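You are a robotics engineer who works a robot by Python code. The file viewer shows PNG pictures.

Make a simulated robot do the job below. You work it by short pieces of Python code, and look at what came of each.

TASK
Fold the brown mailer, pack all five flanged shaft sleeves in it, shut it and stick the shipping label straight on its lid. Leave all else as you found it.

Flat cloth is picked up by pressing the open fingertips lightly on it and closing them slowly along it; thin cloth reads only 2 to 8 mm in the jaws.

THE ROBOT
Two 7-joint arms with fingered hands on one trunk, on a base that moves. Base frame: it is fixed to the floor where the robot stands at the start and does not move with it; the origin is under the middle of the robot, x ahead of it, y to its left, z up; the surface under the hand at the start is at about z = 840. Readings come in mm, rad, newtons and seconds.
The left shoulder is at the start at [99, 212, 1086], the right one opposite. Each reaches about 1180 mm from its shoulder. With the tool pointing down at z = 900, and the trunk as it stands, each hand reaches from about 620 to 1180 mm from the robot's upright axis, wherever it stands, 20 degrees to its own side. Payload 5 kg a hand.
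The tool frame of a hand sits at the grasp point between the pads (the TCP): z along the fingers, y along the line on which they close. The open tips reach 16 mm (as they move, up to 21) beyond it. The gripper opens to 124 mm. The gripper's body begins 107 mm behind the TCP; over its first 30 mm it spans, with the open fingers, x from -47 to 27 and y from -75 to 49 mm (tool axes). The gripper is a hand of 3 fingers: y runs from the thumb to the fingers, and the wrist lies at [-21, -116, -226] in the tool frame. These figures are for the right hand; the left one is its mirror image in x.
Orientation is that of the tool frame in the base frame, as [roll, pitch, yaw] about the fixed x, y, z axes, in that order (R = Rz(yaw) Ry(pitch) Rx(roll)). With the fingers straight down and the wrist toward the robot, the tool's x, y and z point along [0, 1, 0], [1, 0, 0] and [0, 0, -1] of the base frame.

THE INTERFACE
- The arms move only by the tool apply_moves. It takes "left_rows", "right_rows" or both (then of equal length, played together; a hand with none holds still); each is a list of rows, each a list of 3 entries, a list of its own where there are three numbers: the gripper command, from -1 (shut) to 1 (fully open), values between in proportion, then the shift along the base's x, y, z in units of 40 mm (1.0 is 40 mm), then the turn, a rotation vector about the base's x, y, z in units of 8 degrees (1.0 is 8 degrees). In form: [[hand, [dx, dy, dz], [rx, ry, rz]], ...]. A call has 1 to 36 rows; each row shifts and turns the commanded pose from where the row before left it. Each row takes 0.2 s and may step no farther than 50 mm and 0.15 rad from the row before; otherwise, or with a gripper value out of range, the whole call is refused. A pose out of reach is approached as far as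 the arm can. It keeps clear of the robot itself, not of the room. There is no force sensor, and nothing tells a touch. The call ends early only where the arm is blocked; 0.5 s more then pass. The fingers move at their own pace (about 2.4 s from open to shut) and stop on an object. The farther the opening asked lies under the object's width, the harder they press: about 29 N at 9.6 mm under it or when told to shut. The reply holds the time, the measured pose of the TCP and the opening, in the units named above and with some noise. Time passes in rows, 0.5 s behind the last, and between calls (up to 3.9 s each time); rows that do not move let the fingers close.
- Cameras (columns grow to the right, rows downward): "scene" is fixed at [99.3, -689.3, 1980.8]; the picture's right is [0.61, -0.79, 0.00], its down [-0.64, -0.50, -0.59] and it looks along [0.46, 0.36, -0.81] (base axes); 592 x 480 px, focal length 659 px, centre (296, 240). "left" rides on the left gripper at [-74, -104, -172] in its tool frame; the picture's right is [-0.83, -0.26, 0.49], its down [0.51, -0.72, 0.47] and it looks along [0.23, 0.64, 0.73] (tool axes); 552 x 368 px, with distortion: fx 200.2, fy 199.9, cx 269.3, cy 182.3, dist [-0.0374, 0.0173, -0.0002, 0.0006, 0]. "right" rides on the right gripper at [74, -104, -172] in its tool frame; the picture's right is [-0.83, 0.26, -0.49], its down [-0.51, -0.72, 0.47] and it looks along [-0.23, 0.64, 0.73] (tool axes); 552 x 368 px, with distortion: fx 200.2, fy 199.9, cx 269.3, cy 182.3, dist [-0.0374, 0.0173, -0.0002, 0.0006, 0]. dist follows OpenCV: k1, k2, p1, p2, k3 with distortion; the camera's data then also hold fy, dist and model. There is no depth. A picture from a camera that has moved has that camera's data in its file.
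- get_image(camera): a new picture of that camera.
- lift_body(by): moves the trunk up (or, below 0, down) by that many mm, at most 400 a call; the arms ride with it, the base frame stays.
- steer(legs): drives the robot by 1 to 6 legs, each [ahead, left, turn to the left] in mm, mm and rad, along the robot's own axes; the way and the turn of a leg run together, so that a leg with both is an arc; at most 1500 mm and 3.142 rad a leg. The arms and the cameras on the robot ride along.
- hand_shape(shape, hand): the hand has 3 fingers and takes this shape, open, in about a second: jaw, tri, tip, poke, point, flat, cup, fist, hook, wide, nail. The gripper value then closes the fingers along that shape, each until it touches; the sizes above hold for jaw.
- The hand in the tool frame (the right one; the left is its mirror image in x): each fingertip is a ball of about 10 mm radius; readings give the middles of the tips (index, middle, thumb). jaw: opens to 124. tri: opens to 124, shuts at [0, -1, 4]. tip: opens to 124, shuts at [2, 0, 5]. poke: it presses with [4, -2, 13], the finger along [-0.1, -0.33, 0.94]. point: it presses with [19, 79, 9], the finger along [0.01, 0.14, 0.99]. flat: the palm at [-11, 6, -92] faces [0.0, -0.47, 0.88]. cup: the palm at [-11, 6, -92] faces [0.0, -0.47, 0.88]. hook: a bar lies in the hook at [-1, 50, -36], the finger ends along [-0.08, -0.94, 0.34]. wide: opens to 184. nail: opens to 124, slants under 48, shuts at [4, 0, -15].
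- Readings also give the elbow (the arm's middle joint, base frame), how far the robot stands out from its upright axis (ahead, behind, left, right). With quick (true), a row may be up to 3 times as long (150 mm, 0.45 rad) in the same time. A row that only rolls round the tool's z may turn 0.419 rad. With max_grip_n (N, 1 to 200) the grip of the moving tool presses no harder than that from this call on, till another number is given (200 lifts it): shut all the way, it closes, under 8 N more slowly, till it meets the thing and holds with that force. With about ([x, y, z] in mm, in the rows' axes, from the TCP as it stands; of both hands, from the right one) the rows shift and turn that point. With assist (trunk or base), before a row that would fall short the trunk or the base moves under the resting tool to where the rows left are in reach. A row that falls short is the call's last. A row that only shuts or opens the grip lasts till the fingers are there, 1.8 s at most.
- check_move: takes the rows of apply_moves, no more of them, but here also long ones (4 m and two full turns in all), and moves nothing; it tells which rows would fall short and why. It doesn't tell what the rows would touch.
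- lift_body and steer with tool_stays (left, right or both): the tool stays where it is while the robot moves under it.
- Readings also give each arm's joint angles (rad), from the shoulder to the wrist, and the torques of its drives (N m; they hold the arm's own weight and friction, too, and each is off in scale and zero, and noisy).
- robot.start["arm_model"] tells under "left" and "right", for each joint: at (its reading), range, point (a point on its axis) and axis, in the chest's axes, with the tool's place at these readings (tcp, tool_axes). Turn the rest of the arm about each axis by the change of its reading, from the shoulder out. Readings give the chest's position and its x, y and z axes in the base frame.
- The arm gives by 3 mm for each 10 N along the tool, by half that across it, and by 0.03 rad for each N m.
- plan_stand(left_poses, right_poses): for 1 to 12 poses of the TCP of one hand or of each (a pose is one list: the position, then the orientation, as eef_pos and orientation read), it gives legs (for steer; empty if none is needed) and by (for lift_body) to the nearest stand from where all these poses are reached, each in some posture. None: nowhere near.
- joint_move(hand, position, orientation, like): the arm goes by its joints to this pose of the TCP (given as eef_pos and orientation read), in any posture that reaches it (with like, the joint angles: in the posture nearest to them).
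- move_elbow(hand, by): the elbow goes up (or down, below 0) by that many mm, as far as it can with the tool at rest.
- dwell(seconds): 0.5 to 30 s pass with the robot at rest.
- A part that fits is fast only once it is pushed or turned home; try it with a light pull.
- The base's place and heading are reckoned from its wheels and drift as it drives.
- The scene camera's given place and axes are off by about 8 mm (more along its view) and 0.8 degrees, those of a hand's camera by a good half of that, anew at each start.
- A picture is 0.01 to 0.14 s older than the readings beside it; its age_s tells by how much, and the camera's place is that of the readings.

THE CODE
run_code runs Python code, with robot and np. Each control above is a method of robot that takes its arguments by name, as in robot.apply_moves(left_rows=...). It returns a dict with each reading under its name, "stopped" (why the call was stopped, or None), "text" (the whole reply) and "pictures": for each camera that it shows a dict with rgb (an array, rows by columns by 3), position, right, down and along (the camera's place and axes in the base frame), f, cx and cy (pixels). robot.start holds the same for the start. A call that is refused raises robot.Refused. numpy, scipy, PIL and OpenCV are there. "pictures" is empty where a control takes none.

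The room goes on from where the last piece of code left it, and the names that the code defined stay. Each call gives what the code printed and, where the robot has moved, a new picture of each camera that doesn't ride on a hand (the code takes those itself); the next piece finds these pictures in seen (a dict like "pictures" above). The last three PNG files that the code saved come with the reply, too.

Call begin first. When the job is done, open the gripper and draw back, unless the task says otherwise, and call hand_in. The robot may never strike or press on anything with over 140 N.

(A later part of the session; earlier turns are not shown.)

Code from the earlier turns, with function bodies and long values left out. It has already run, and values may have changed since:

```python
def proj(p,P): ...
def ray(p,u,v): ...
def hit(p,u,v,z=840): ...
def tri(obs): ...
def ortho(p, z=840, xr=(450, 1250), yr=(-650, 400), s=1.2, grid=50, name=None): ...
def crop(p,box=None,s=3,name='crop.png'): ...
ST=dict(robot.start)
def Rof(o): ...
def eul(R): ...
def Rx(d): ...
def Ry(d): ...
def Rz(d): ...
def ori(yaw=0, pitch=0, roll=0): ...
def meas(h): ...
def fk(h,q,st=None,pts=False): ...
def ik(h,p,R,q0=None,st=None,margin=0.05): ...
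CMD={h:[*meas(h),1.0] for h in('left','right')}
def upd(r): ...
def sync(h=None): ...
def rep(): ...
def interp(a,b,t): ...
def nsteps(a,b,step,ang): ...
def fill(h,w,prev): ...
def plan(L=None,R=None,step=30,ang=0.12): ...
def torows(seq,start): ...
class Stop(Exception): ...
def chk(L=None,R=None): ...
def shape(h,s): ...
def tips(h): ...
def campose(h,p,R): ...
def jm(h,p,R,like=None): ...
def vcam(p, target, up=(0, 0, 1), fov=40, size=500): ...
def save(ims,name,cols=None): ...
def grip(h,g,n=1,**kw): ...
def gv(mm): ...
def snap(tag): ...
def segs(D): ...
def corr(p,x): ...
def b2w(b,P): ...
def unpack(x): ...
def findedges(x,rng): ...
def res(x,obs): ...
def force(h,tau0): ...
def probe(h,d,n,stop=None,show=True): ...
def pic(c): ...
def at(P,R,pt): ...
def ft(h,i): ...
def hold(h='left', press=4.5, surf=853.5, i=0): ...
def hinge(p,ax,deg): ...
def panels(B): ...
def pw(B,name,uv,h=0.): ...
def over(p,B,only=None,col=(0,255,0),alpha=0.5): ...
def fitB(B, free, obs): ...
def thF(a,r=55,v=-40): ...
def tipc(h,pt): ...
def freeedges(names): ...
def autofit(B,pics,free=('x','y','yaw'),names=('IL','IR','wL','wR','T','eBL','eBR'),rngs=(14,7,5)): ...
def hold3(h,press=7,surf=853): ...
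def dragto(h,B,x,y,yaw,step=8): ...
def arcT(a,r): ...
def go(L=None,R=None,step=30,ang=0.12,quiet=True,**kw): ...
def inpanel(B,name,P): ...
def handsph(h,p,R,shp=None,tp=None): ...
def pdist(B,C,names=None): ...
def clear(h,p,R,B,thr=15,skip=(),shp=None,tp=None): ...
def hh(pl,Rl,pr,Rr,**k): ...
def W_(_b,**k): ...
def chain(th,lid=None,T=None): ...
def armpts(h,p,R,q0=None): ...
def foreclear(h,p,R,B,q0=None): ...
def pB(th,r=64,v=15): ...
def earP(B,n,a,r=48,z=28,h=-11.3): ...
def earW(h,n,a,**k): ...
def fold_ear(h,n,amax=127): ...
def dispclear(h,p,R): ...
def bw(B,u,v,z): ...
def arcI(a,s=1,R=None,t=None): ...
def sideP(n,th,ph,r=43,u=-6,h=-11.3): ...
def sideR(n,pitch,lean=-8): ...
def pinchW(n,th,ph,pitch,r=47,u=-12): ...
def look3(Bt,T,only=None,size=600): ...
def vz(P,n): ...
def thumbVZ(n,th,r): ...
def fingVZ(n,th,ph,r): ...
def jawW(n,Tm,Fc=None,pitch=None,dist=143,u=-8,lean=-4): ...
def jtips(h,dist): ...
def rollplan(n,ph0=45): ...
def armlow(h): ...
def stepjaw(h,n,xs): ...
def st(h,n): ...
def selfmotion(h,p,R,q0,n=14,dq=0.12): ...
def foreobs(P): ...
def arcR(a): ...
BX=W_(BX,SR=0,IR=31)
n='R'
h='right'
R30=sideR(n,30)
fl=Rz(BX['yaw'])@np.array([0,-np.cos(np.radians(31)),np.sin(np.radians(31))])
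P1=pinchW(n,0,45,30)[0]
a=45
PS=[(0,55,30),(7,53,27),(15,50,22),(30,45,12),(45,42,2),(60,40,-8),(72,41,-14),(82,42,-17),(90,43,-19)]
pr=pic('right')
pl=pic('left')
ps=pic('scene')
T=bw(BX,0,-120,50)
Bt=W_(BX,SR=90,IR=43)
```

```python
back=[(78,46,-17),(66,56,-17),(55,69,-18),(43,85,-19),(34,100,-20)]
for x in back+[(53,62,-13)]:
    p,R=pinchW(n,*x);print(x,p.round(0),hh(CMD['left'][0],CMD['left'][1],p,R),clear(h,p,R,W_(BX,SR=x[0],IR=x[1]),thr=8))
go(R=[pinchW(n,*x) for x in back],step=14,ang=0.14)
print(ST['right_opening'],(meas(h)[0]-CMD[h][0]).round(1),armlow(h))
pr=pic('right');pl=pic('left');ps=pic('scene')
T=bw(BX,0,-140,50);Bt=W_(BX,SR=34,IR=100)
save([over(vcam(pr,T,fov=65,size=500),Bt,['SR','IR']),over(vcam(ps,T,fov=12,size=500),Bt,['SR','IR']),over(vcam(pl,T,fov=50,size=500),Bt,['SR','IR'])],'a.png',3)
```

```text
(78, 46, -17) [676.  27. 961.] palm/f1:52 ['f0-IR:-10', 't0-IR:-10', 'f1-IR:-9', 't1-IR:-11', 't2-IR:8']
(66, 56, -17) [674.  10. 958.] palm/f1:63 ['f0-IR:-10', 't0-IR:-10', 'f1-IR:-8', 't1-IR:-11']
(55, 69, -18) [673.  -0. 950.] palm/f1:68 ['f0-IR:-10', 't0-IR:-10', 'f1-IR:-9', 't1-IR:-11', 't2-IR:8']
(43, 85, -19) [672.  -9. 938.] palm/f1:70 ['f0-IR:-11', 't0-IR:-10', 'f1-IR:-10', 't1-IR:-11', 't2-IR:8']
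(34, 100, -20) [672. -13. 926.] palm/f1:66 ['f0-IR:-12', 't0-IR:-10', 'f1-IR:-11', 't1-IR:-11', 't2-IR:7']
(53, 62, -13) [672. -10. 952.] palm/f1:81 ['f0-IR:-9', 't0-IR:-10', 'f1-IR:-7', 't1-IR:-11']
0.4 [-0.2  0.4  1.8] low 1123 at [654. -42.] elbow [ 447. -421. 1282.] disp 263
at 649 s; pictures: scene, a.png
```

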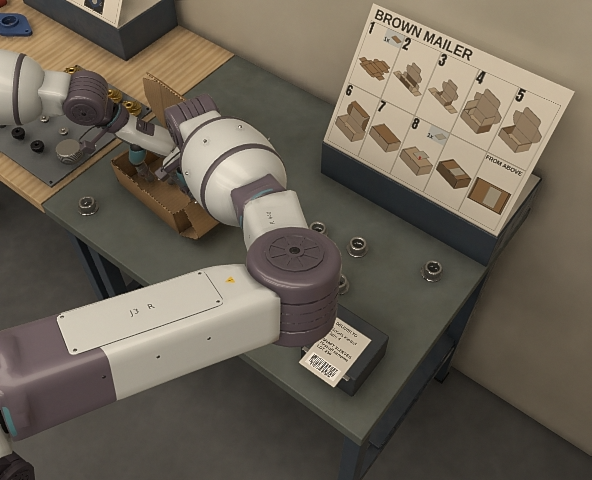

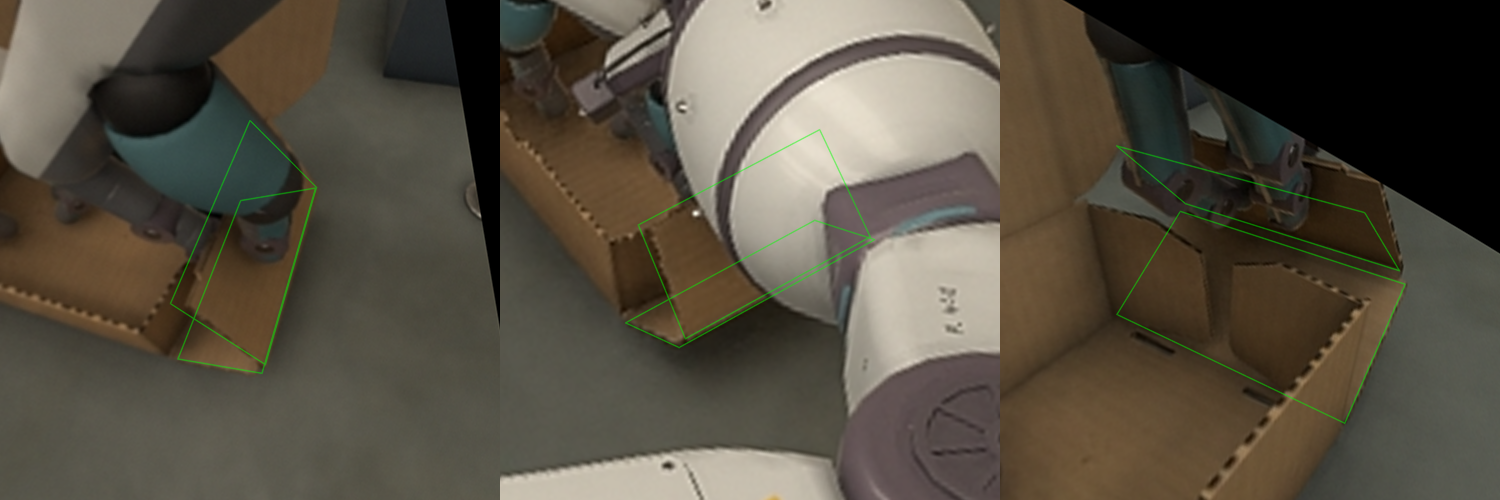

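```python
go(R=[pinchW(n,*x) for x in [(44,80,-16),(53,61,-12)]],step=14,ang=0.14)
grip(h,gv(40),1,max_grip_n=200)
go(R=[pinchW(n,53,56,-12,r=110)],step=22)
pr=pic('right');pl=pic('left');ps=pic('scene')
b=autofit(W_(BX,IR=52,SR=52),[pr,pl,ps],free=('SR','IR'),names=('SR','IR'))
T=bw(BX,0,-140,50);Bt=b
save([over(vcam(pr,T,fov=65,size=500),Bt,['SR','IR']),over(vcam(ps,T,fov=12,size=500),Bt,['SR','IR']),over(vcam(pl,T,fov=50,size=500),Bt,['SR','IR'])],'a.png',3)
```

```text
fit {'SR': 49.0, 'IR': 87.4} n 12 med 0.27
at 653 s; pictures: scene, a.png
```

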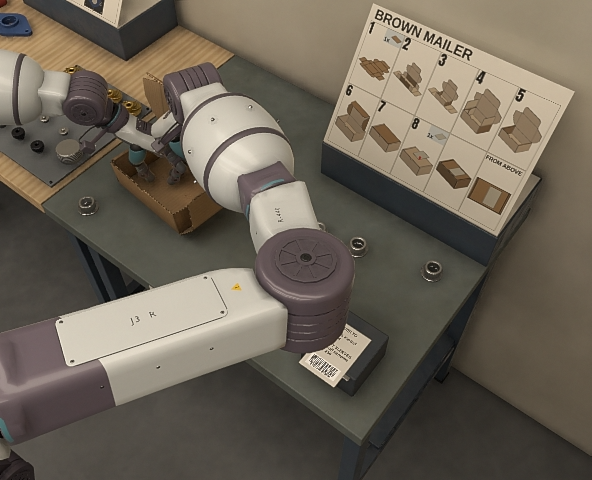

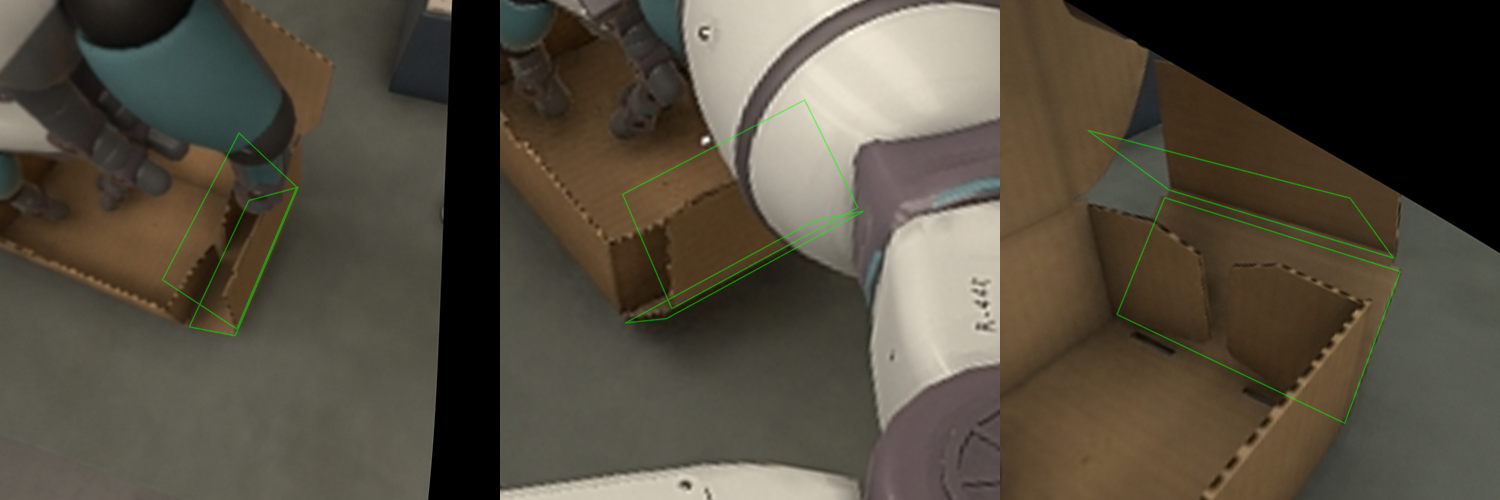

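```python
ims=[]
for a in (45,55):
    Bt=W_(BX,SR=50,IR=a)
    ims+=[over(vcam(pr,T,fov=60,size=600),Bt,['SR','IR','F','eFR']),over(vcam(ps,T,fov=12,size=600),Bt,['SR','IR','F','eFR']),over(vcam(pl,T,fov=55,size=600),Bt,['SR','IR','F','eFR','eBR','bot'])]
save(ims,'a.png',3)
```

```text
at 653 s; pictures: a.png
```

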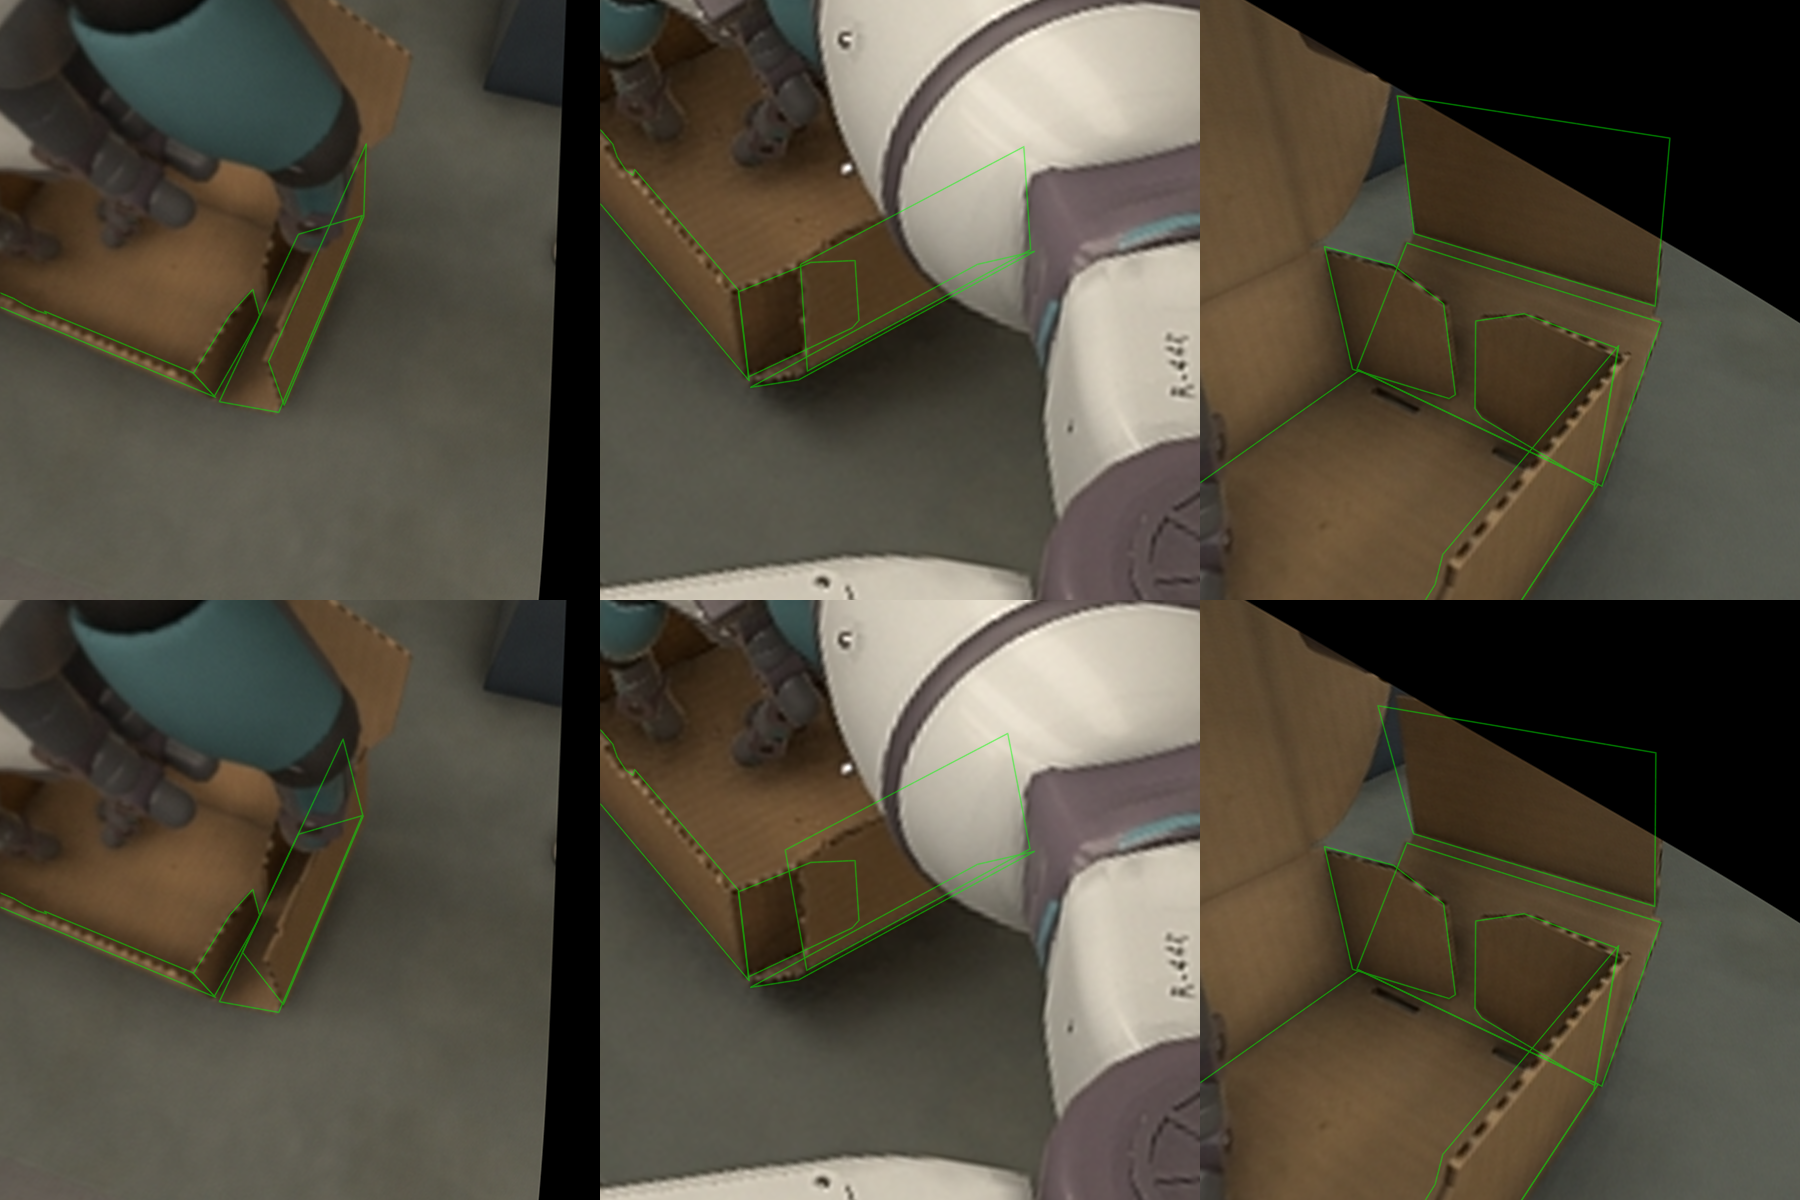

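```python
BX=W_(BX,SR=50,IR=46)
A_,B_,C_=rollplan(n,45)
p0,R0,g0=A_[0][2][0]
cur=CMD[h][0].copy()
print(cur.round(0),p0.round(0))
mid=np.array([p0[0],p0[1]-10,cur[2]+25])
for p,R in[(cur+[0,-30,25],sideR(n,5)),(mid,sideR(n,30)),(p0,R0)]:
    print(clear(h,p,R,BX,thr=20,tp=jtips(h,124) if False else None))
go(R=[(cur+[0,-30,25],sideR(n,5),0.2),(mid,sideR(n,30),1),(p0,R0,g0)],step=25,ang=0.14)
print(armlow(h));rep()
```

```text
[ 674.    6. 1013.] [671. -33. 983.]
[]
[]
['t0-IR:19', 't1-IR:20', 't2-IR:15']
low 1004 at [ 539. -356.] elbow [ 292. -516. 1103.] disp 84
L [701.5 156.9 858.7] err [ 1.7  0.6 19.1] ang [ 1.  -0.  -0.4] open 31.1 q [ 1.31  0.85 -1.48  1.66  1.19 -0.7   0.04]
R [670.6 -32.6 983.4] err [-0.1  0.3  0.6] ang [ 0.3 -0.3 -0. ] open 117.4 q [ 0.98  0.75 -1.    1.55  2.45 -0.82 -1.59]
at 656 s; pictures: scene
```

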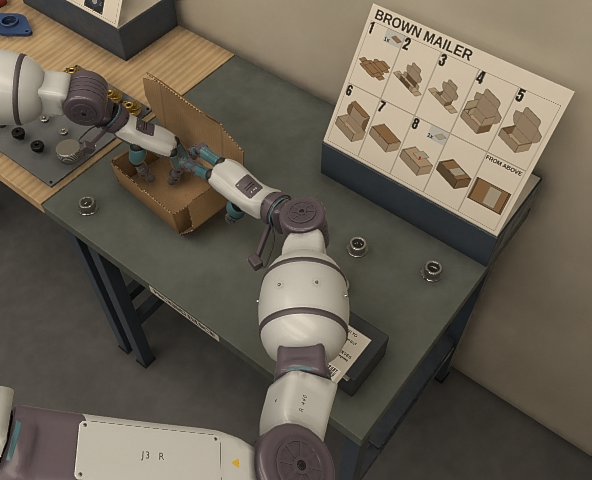

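```python
print([j['range'] for j in robot.start['arm_model']['right']['joints']] if 'joints' in robot.start['arm_model']['right'] else robot.start['arm_model']['right'].keys())
chk(R=[x[2][0] for x in A_[1:]+B_[-1:]+C_[::2]])
```

```text
dict_keys(['at', 'range', 'point', 'axis', 'slides', 'tcp', 'tool_axes'])
every row is in reach
right fingertips at the last pose, as now bent (base frame): [[678.0, 94.0, 873.0], [703.0, 92.0, 873.0], [672.0, -48.0, 889.0]]
at 656 s; pictures: scene
```

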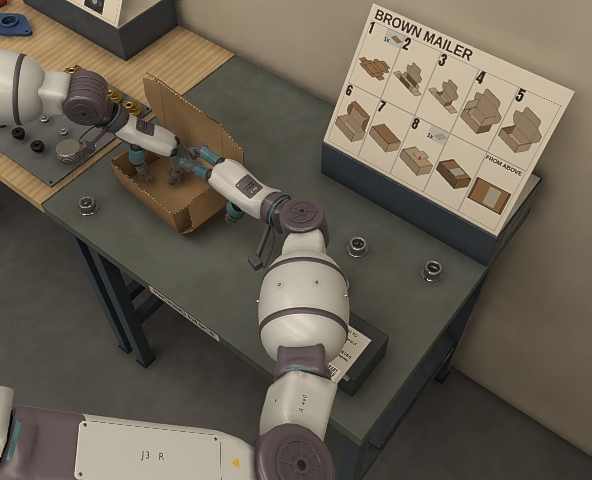

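```python
print(robot.start['arm_model']['right']['range'])
r=upd(robot.move_elbow(hand='right',by=60));print(armlow(h),np.round(ST['right_joint angles'],2))
for x in A_[1:]:
    go(R=[x[2][0]],step=16,ang=0.14);a=armlow(h);print(x[0],vz(tips(h)[2],n).round(1),(meas(h)[0]-CMD[h][0]).round(1),a)
    if int(a.split()[-1])<30: break
pr=pic('right');pl=pic('left');ps=pic('scene')
T=bw(BX,0,-110,60);Bt=W_(BX,SR=90,IR=46)
save([over(vcam(pr,T,fov=65,size=500),Bt,['SR','IR']),over(vcam(ps,T,fov=12,size=500),Bt,['SR','IR']),over(vcam(pl,T,fov=60,size=500),Bt,['SR','IR'])],'a.png',3)
```

```text
[[-1.15192, 2.96706], [-0.40143, 2.56563], [-2.56563, 2.56563], [0.03491, 2.51327], [-2.86234, 2.86234], [-2.00713, 2.00713], [-3.00197, 3.00197]]
low 1004 at [ 662. -275.] elbow [ 319. -535. 1165.] disp 104 [ 1.18  0.81 -1.32  1.55  2.76 -0.73 -1.79]
50 [167.4  43. ] [0.7 0.6 0.1] low 959 at [ 667. -235.] elbow [ 313. -489. 1096.] disp 56
52 [149.3  35.4] [1.1 1.5 1.1] low 950 at [ 669. -217.] elbow [ 314. -472. 1079.] disp 50
62 [144.   41.2] [1.1 1.4 0.3] low 951 at [ 669. -216.] elbow [ 312. -469. 1074.] disp 49
72 [136.1  49.7] [ 0.1  1.5 -0.6] low 951 at [ 670. -212.] elbow [ 310. -464. 1068.] disp 48
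82 [126.2  57.8] [ 0.8  0.7 -0. ] low 947 at [ 672. -211.] elbow [ 304. -453. 1053.] disp 41
91 [118.6  60.5] [ 0.8 -0.5 -0.2] low 943 at [ 548. -286.] elbow [ 300. -444. 1043.] disp 36
at 662 s; pictures: scene, a.png
```

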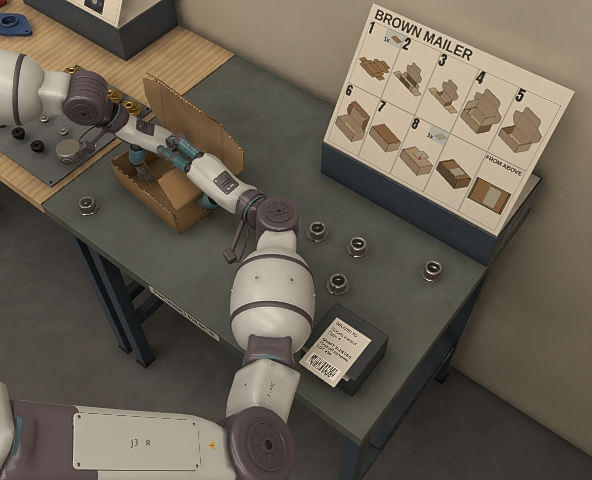

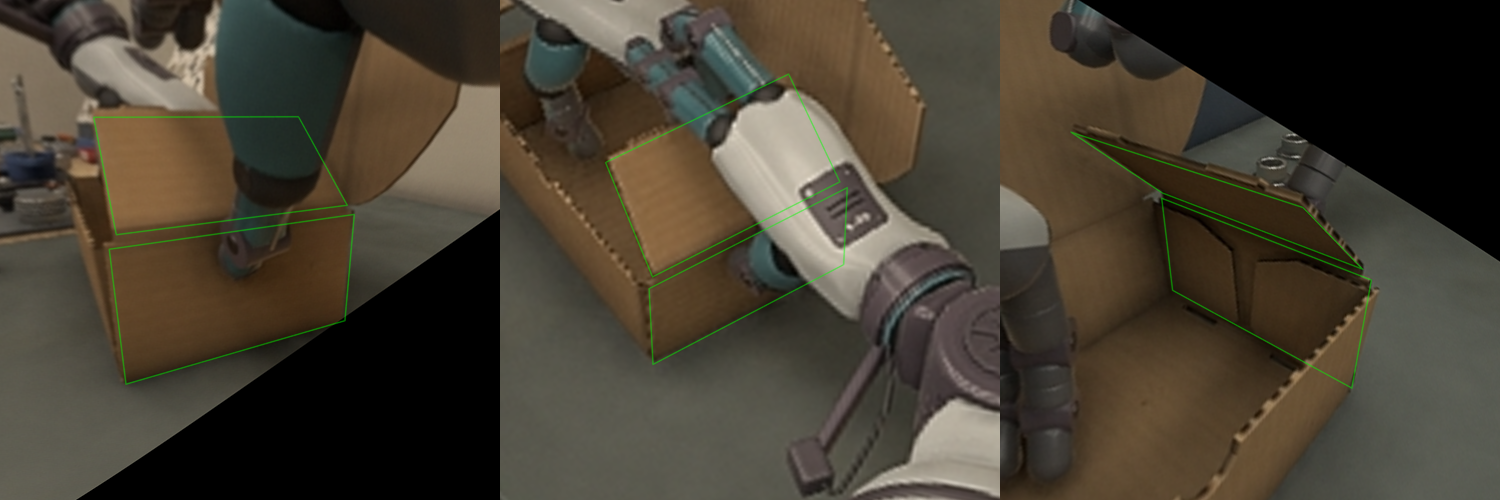

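```python
r=upd(robot.move_elbow(hand='right',by=50));print(armlow(h),np.round(ST['right_joint angles'],2))
stepjaw(h,n,B_[1::2]+B_[-1:]+C_[:4]);print(armlow(h))
pr=pic('right');pl=pic('left');ps=pic('scene')
T=bw(BX,0,-100,60);Bt=W_(BX,SR=90,IR=86)
save([over(vcam(pr,T,fov=65,size=500),Bt,['SR','IR']),over(vcam(ps,T,fov=12,size=500),Bt,['SR','IR']),over(vcam(pl,T,fov=60,size=500),Bt,['SR','IR'])],'a.png',3)
```

```text
low 944 at [ 672. -206.] elbow [ 325. -468. 1088.] disp 52 [ 1.02  0.63 -1.15  1.44  2.74 -0.77 -1.88]
45 123 op 107.4 thumb [119.8  56.2] fing [ 43.9 156.8] [ 43.9 158.7] err [0.7 0.5 0.7] low 936 
45 103 op 104.9 thumb [120.5  50.5] fing [ 51.7 144.1] [ 50.6 147.9] err [-0.1  0.3 -1.3] low 926 
45 95 op 98.7 thumb [122.2  50.4] fing [ 53.9 141.4] [ 52.4 144.5] err [0.2 1.5 0. ] low 922 
52 86 op 91.0 thumb [123.9  50.8] fing [ 55.9 133.3] [ 57.7 134.5] err [ 0.4  0.4 -0. ] low 928 
62 82 op 82.0 thumb [127.1  50.6] fing [ 55.2 121.1] [ 54.  121.2] err [ 0.3 -1.3  0.9] low 952 
74 79 op 75.0 thumb [126.5  50.9] fing [ 50.2 106.8] [ 49.8 108.5] err [ 0.5 -1.3  0.2] low 979 
86 76 op 67.9 thumb [128.9  52.6] fing [50.2 93.7] [50.8 94.8] err [ 1.1 -3.6  0.7] low 1001
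low 1001 at [ 669. -180.] elbow [ 358. -483. 1146.] disp 110
at 671 s; pictures: scene, a.png
```

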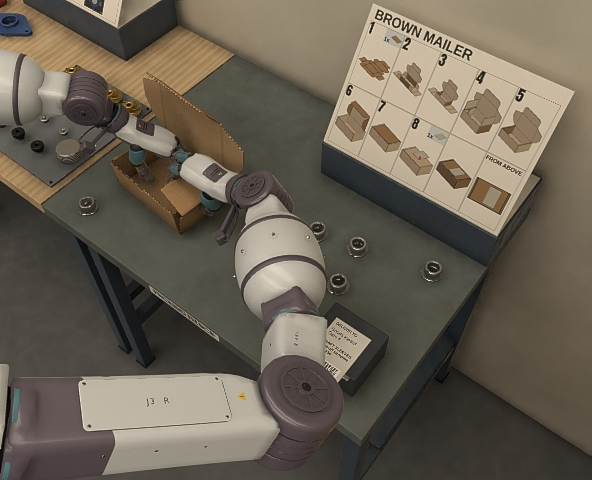

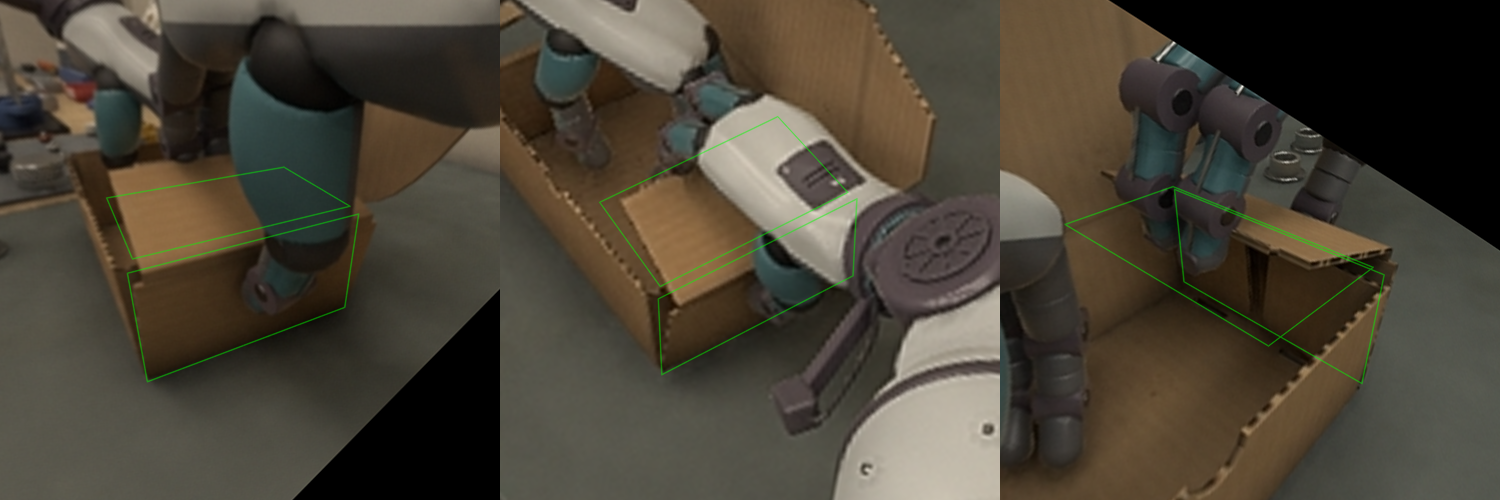

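```python
def sj(h,n,x,wait=2):
    go(**{h[0].upper():[x[0]]+[(None,None,None)]*wait},step=8,ang=0.10);t=tips(h)
    print('p',round(x[1]),'d',round(x[2]),'op',ST[h+'_opening'],'thumb',vz(t[2],n).round(1),'fing',vz(t[0],n).round(1),vz(t[1],n).round(1),'err',(meas(h)[0]-CMD[h][0]).round(1),armlow(h)[-8:])
Tm=thumbVZ(n,91,61);print(Tm)
sj(h,n,jawW(n,[124,55],pitch=34,dist=100))
sj(h,n,jawW(n,[122,58],pitch=44,dist=112))
sj(h,n,jawW(n,Tm,pitch=55,dist=112))
pr=pic('right');pl=pic('left');ps=pic('scene')
T=bw(BX,0,-100,60);Bt=W_(BX,SR=90,IR=52)
save([over(vcam(pr,T,fov=65,size=600),Bt,['SR','IR']),over(vcam(ps,T,fov=12,size=600),Bt,['SR','IR']),over(vcam(pl,T,fov=60,size=600),Bt,['SR','IR'])],'a.png',3)
```

```text
[119.734  61.188]
p 34 d 100 op 80.4 thumb [124.1  53.7] fing [ 37.5 107.9] [ 38.8 108.7] err [-0.8  1.2 -0.4]  disp 98
p 44 d 112 op 93.3 thumb [122.2  56.5] fing [ 40.1 133. ] [ 39.4 135.8] err [0.1 0.3 0.7]  disp 67
p 55 d 112 op 90.3 thumb [117.9  61.5] fing [ 53.9 150.6] [ 53.4 153.6] err [-0.2  0.1  1. ]  disp 27
at 675 s; pictures: scene, a.png
```

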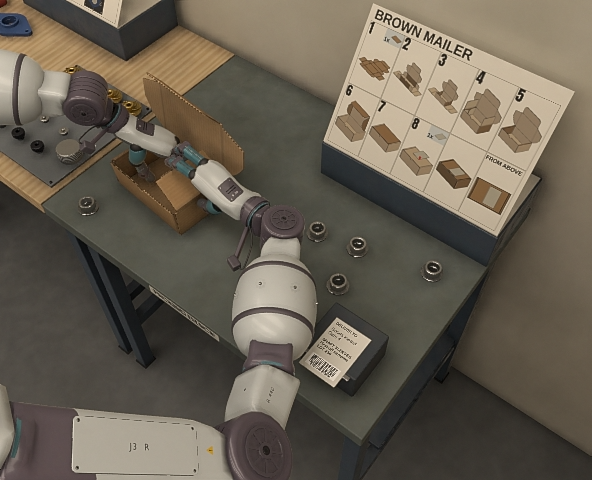

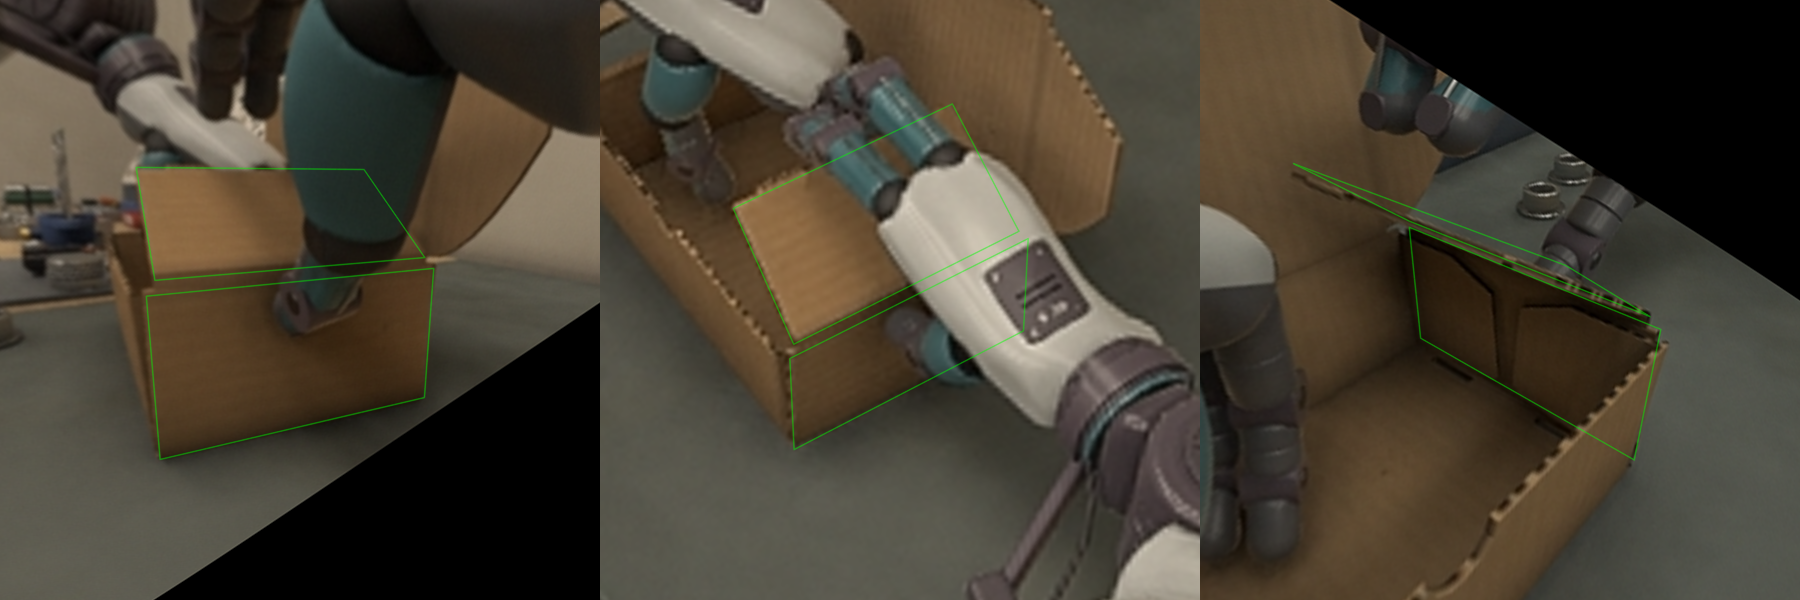

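```python
r=upd(robot.move_elbow(hand='right',by=50));print(armlow(h))
Tm=thumbVZ(n,90,61)
sj(h,n,jawW(n,Tm,pitch=55,dist=98),1)
sj(h,n,jawW(n,Tm,pitch=54,dist=86),1)
sj(h,n,jawW(n,Tm,pitch=53,dist=76),1)
C2=[(ph,jawW(n,thumbVZ(n,90.5,rt),fingVZ(n,90,ph,r))) for ph,r,rt in [(62,53,60),(74,52,58),(86,51,55),(98,50,52),(110,49,50),(122,48,48),(134,46,46),(146,44,44),(157,42,42),(168,40,41),(179,38,40)]]
for ph,x in C2[:3]: print(ph,end=' ');sj(h,n,x,1)
pr=pic('right');pl=pic('left');ps=pic('scene')
T=bw(BX,0,-100,60);Bt=W_(BX,SR=90,IR=86)
save([over(vcam(pr,T,fov=65,size=600),Bt,['SR','IR']),over(vcam(ps,T,fov=12,size=600),Bt,['SR','IR']),over(vcam(pl,T,fov=60,size=600),Bt,['SR','IR'])],'a.png',3)
```

```text
low 930 at [ 670. -218.] elbow [ 318. -470. 1081.] disp 40
p 55 d 98 op 79.2 thumb [120.6  60.9] fing [ 64.5 136.9] [ 61.7 142. ] err [0.2 0.  0.5]  disp 35
p 54 d 86 op 70.8 thumb [119.6  57.6] fing [ 68.5 126.3] [ 66.4 132.8] err [0.7 1.7 0.5]  disp 34
p 53 d 76 op 55.7 thumb [119.8  59.7] fing [ 74.2 117.8] [ 74.3 120.4] err [-0.6  0.6 -0.4]  disp 30
62 p 45 d 76 op 55.4 thumb [120.1  59.3] fing [ 63.2 111.9] [ 65.3 113. ] err [0.5 1.  0.7]  disp 54
74 p 37 d 75 op 56.4 thumb [119.2  58. ] fing [ 58.5 100.9] [ 59.5 103.7] err [1.2 0.5 1.1]  disp 82
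86 p 30 d 74 op 51.2 thumb [118.2  55.5] fing [56.6 89.1] [56.9 90.7] err [-0.7  0.2  0. ] disp 105
at 682 s; pictures: scene, a.png
```

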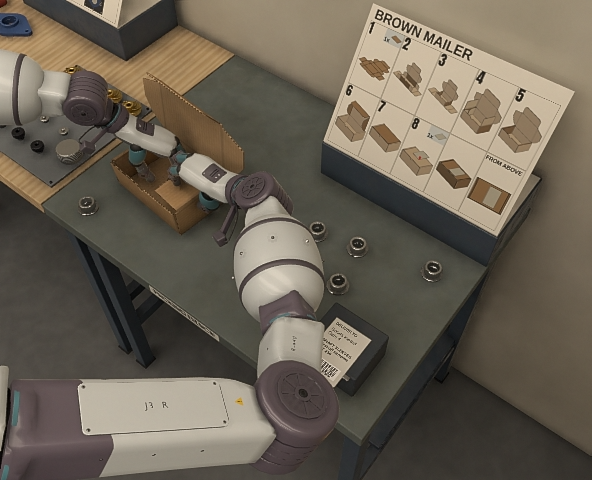

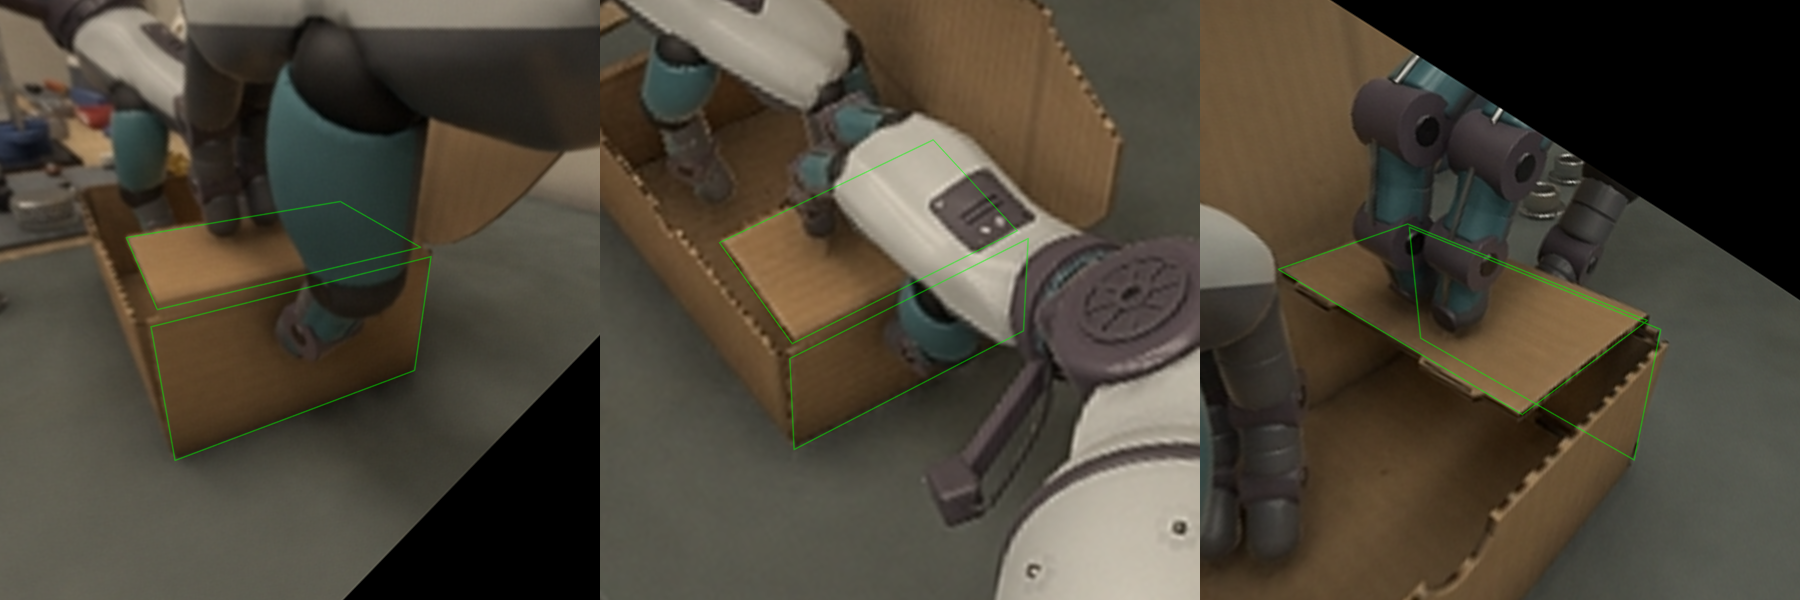

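```python
for ph,x in C2[3:]: print(ph,end=' ');sj(h,n,x,1)
pr=pic('right');pl=pic('left');ps=pic('scene')
T=bw(BX,0,-100,40);Bt=W_(BX,SR=90,IR=180)
save([over(vcam(pr,T,fov=65,size=600),Bt,['SR','IR']),over(vcam(ps,T,fov=12,size=600),Bt,['SR','IR']),vcam(pl,T,fov=50,size=600)['rgb']],'a.png',3)
```

```text
98 p 24 d 72 op 52.7 thumb [119.1  50.8] fing [52.2 79.9] [51. 81.] err [-0.5  1.8  0.7] disp 130
110 p 18 d 68 op 44.6 thumb [118.4  48.3] fing [56.6 67.2] [57.4 68.4] err [-0.   0.3 -0.3] disp 154
122 p 11 d 64 op 43.5 thumb [119.8  47.4] fing [57.6 58.4] [57.9 60. ] err [0.3 0.4 0.9] disp 178
134 p 6 d 57 op 39.9 thumb [118.7  44.9] fing [62.3 49.4] [62.7 51.7] err [ 0.1  0.5 -0.2] disp 194
146 p 1 d 51 op 29.9 thumb [117.3  43.8] fing [75.4 42.6] [74.2 46.1] err [ 1.  -1.6 -0.2] disp 209
157 p -2 d 44 op 26.1 thumb [118.9  44.4] fing [81.3 41.2] [80.8 43.2] err [ 0.3 -1.9  1.9] disp 220
168 p -6 d 37 op 19.3 thumb [117.7  45.1] fing [86.  38.4] [85.6 41.3] err [ 0.8 -0.2  3.2] disp 231
179 p -8 d 30 op 17.3 thumb [117.2  43.6] fing [88.2 36.5] [89.1 38. ] err [0.8 0.6 2.6] disp 236
at 690 s; pictures: scene, a.png
```

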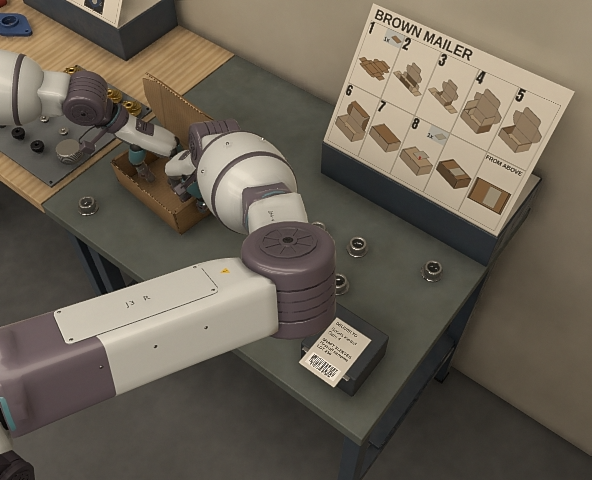

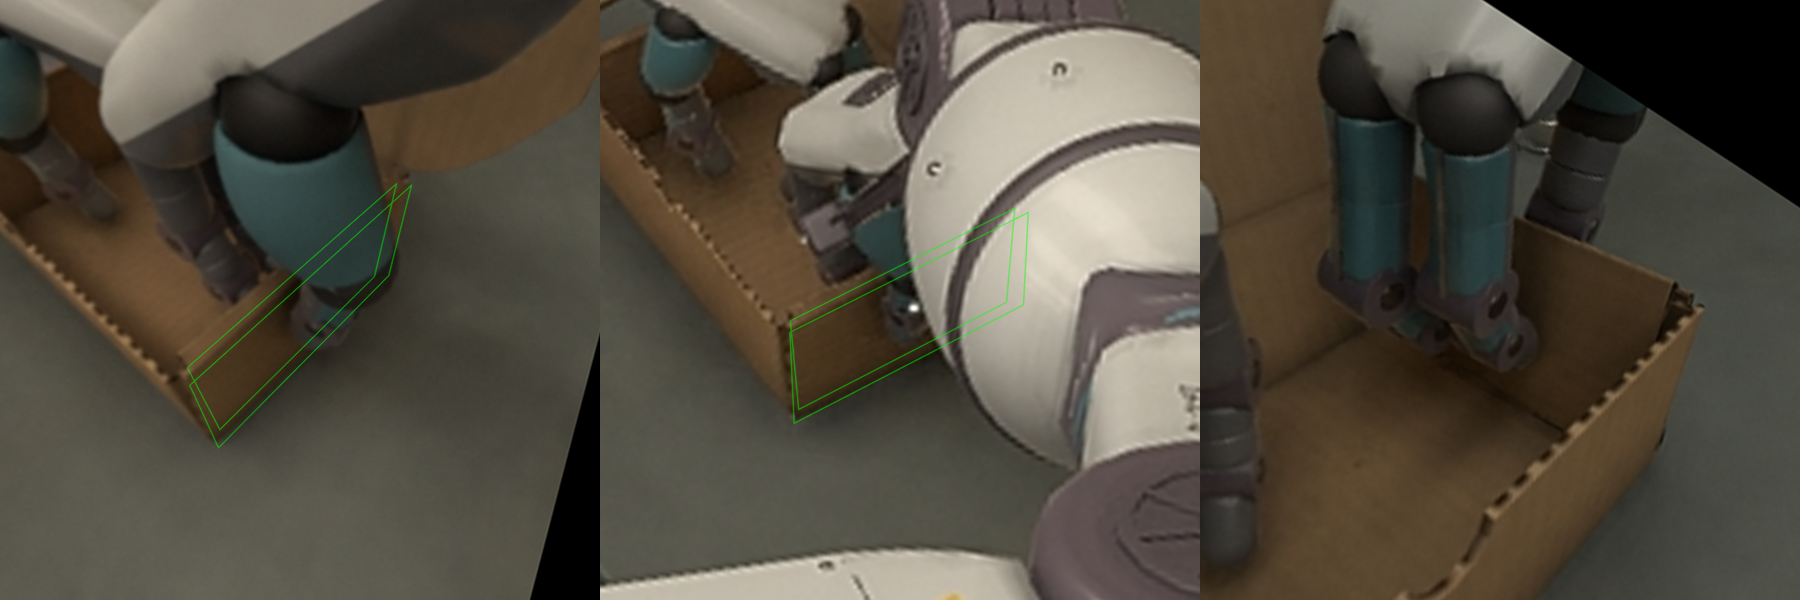

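```python
BX=W_(BX,SR=90,IR=180)
Rp=sideR(n,-2,0)
go(R=[(bw(BX,-2,-105,36),sideR(n,-5,-2),gv(20))],step=6)
go(R=[(bw(BX,24,-105.5,24),Rp,gv(20))],step=8)
grip(h,-1,1)
print(ST['right_opening'],[vz(t,n).round(1) for t in tips(h)],(meas(h)[0]-CMD[h][0]).round(1))
pr=pic('right');pl=pic('left');ps=pic('scene')
T=bw(BX,0,-100,40);Bt=BX
save([over(vcam(pr,T,fov=65,size=600),Bt,['SR','IR']),over(vcam(ps,T,fov=12,size=600),Bt,['SR','IR']),vcam(pl,T,fov=50,size=600)['rgb']],'a.png',3)
for lean in(-3,-8):
  for u in(-44,-50):
    Rq=Rz(BX['yaw'])@Ry(lean)@ori(-90,0)
    for z in(110,79):
        p=bw(BX,u,-101.5,z);print(lean,u,z,hh(p,Rq,CMD[h][0],CMD[h][1],tl=np.array([[-8,10,5],[16,10,5],[0,-11,4.]])),ik('left',p,Rq)[1].round(3))
```

```text
15.1 [array([94.2, 19. ]), array([92.9, 19.4]), array([116.6,  22.8])] [-1.1 -1.3 -0.9]
-3 -44 110 f1/palm:12 0.001
-3 -44 79 palm/palm:10 0.0
-3 -50 110 f1/palm:17 0.001
-3 -50 79 palm/palm:15 0.0
-8 -44 110 f1/palm:15 0.0
-8 -44 79 palm/palm:18 0.001
-8 -50 110 f1/palm:21 0.0
-8 -50 79 palm/palm:24 0.0
at 693 s; pictures: scene, a.png
```

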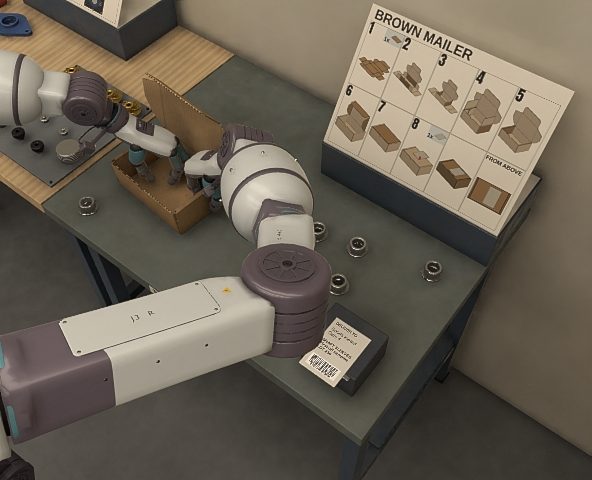

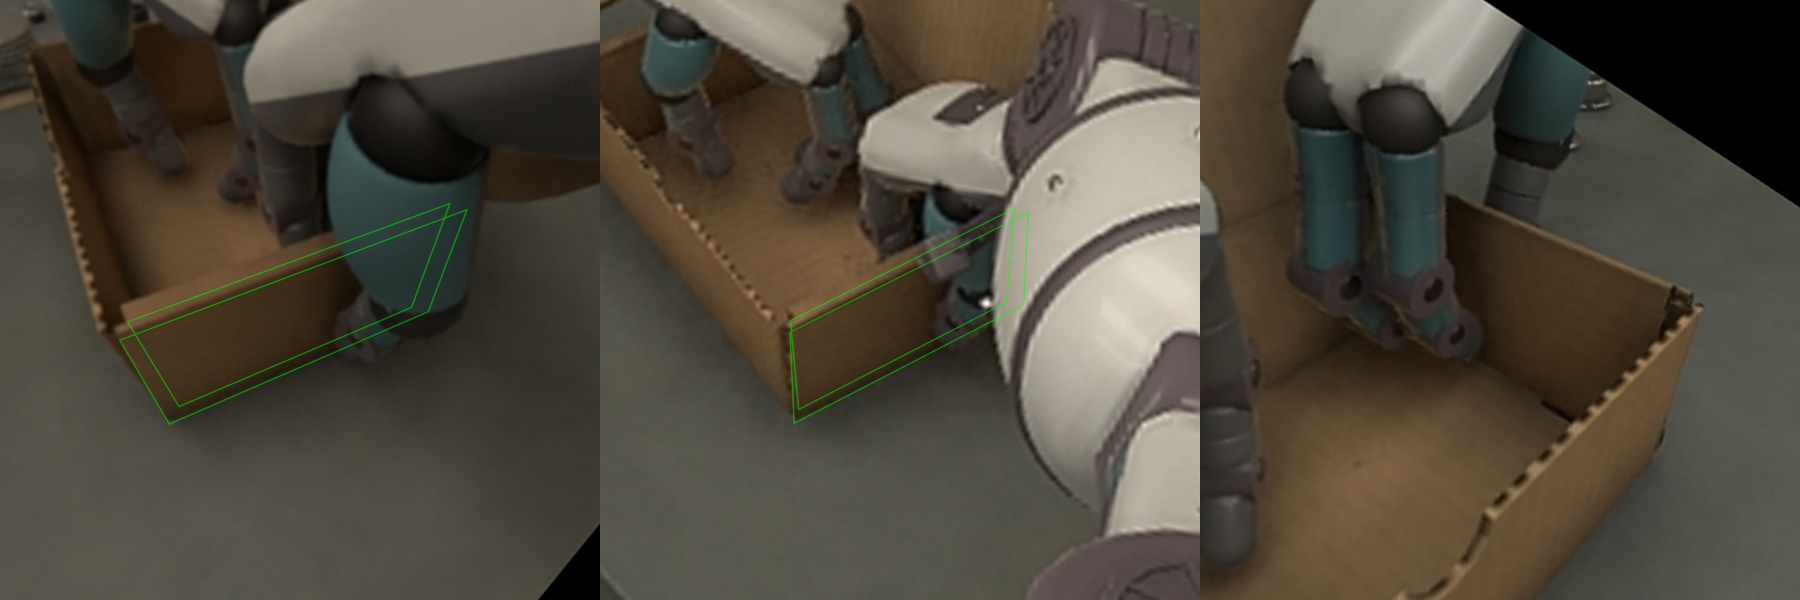

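```python
save([vcam(pl,bw(BX,-25,-103,5),fov=20,size=700)['rgb'],vcam(pl,bw(BX,-55,-105,70),fov=20,size=700)['rgb']],'a.png',2)
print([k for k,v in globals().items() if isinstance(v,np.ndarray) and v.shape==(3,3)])
```

```text
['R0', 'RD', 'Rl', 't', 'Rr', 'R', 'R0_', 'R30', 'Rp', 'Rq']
at 693 s; pictures: a.png
```

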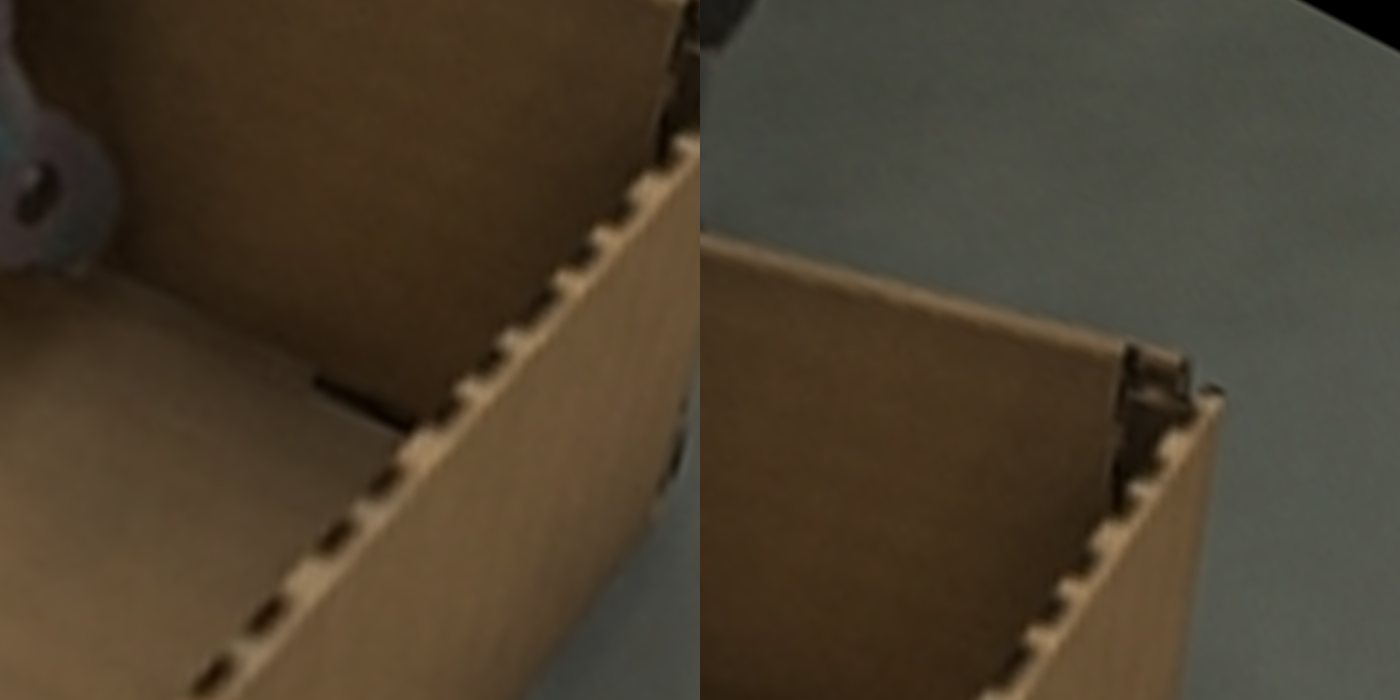

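```python
grip(h,gv(34),1);print(ST['right_opening'],[vz(t,n).round(1) for t in tips(h)])
pr=pic('right');pl=pic('left')
save([vcam(pl,bw(BX,-5,-103,25),fov=35,size=700)['rgb'],vcam(pr,bw(BX,-35,-105,60),fov=45,size=700)['rgb']],'a.png',2)
```

```text
37.4 [array([74.5, 17.5]), array([75. , 17.9]), array([130.9,  21.7])]
at 695 s; pictures: scene, a.png
```

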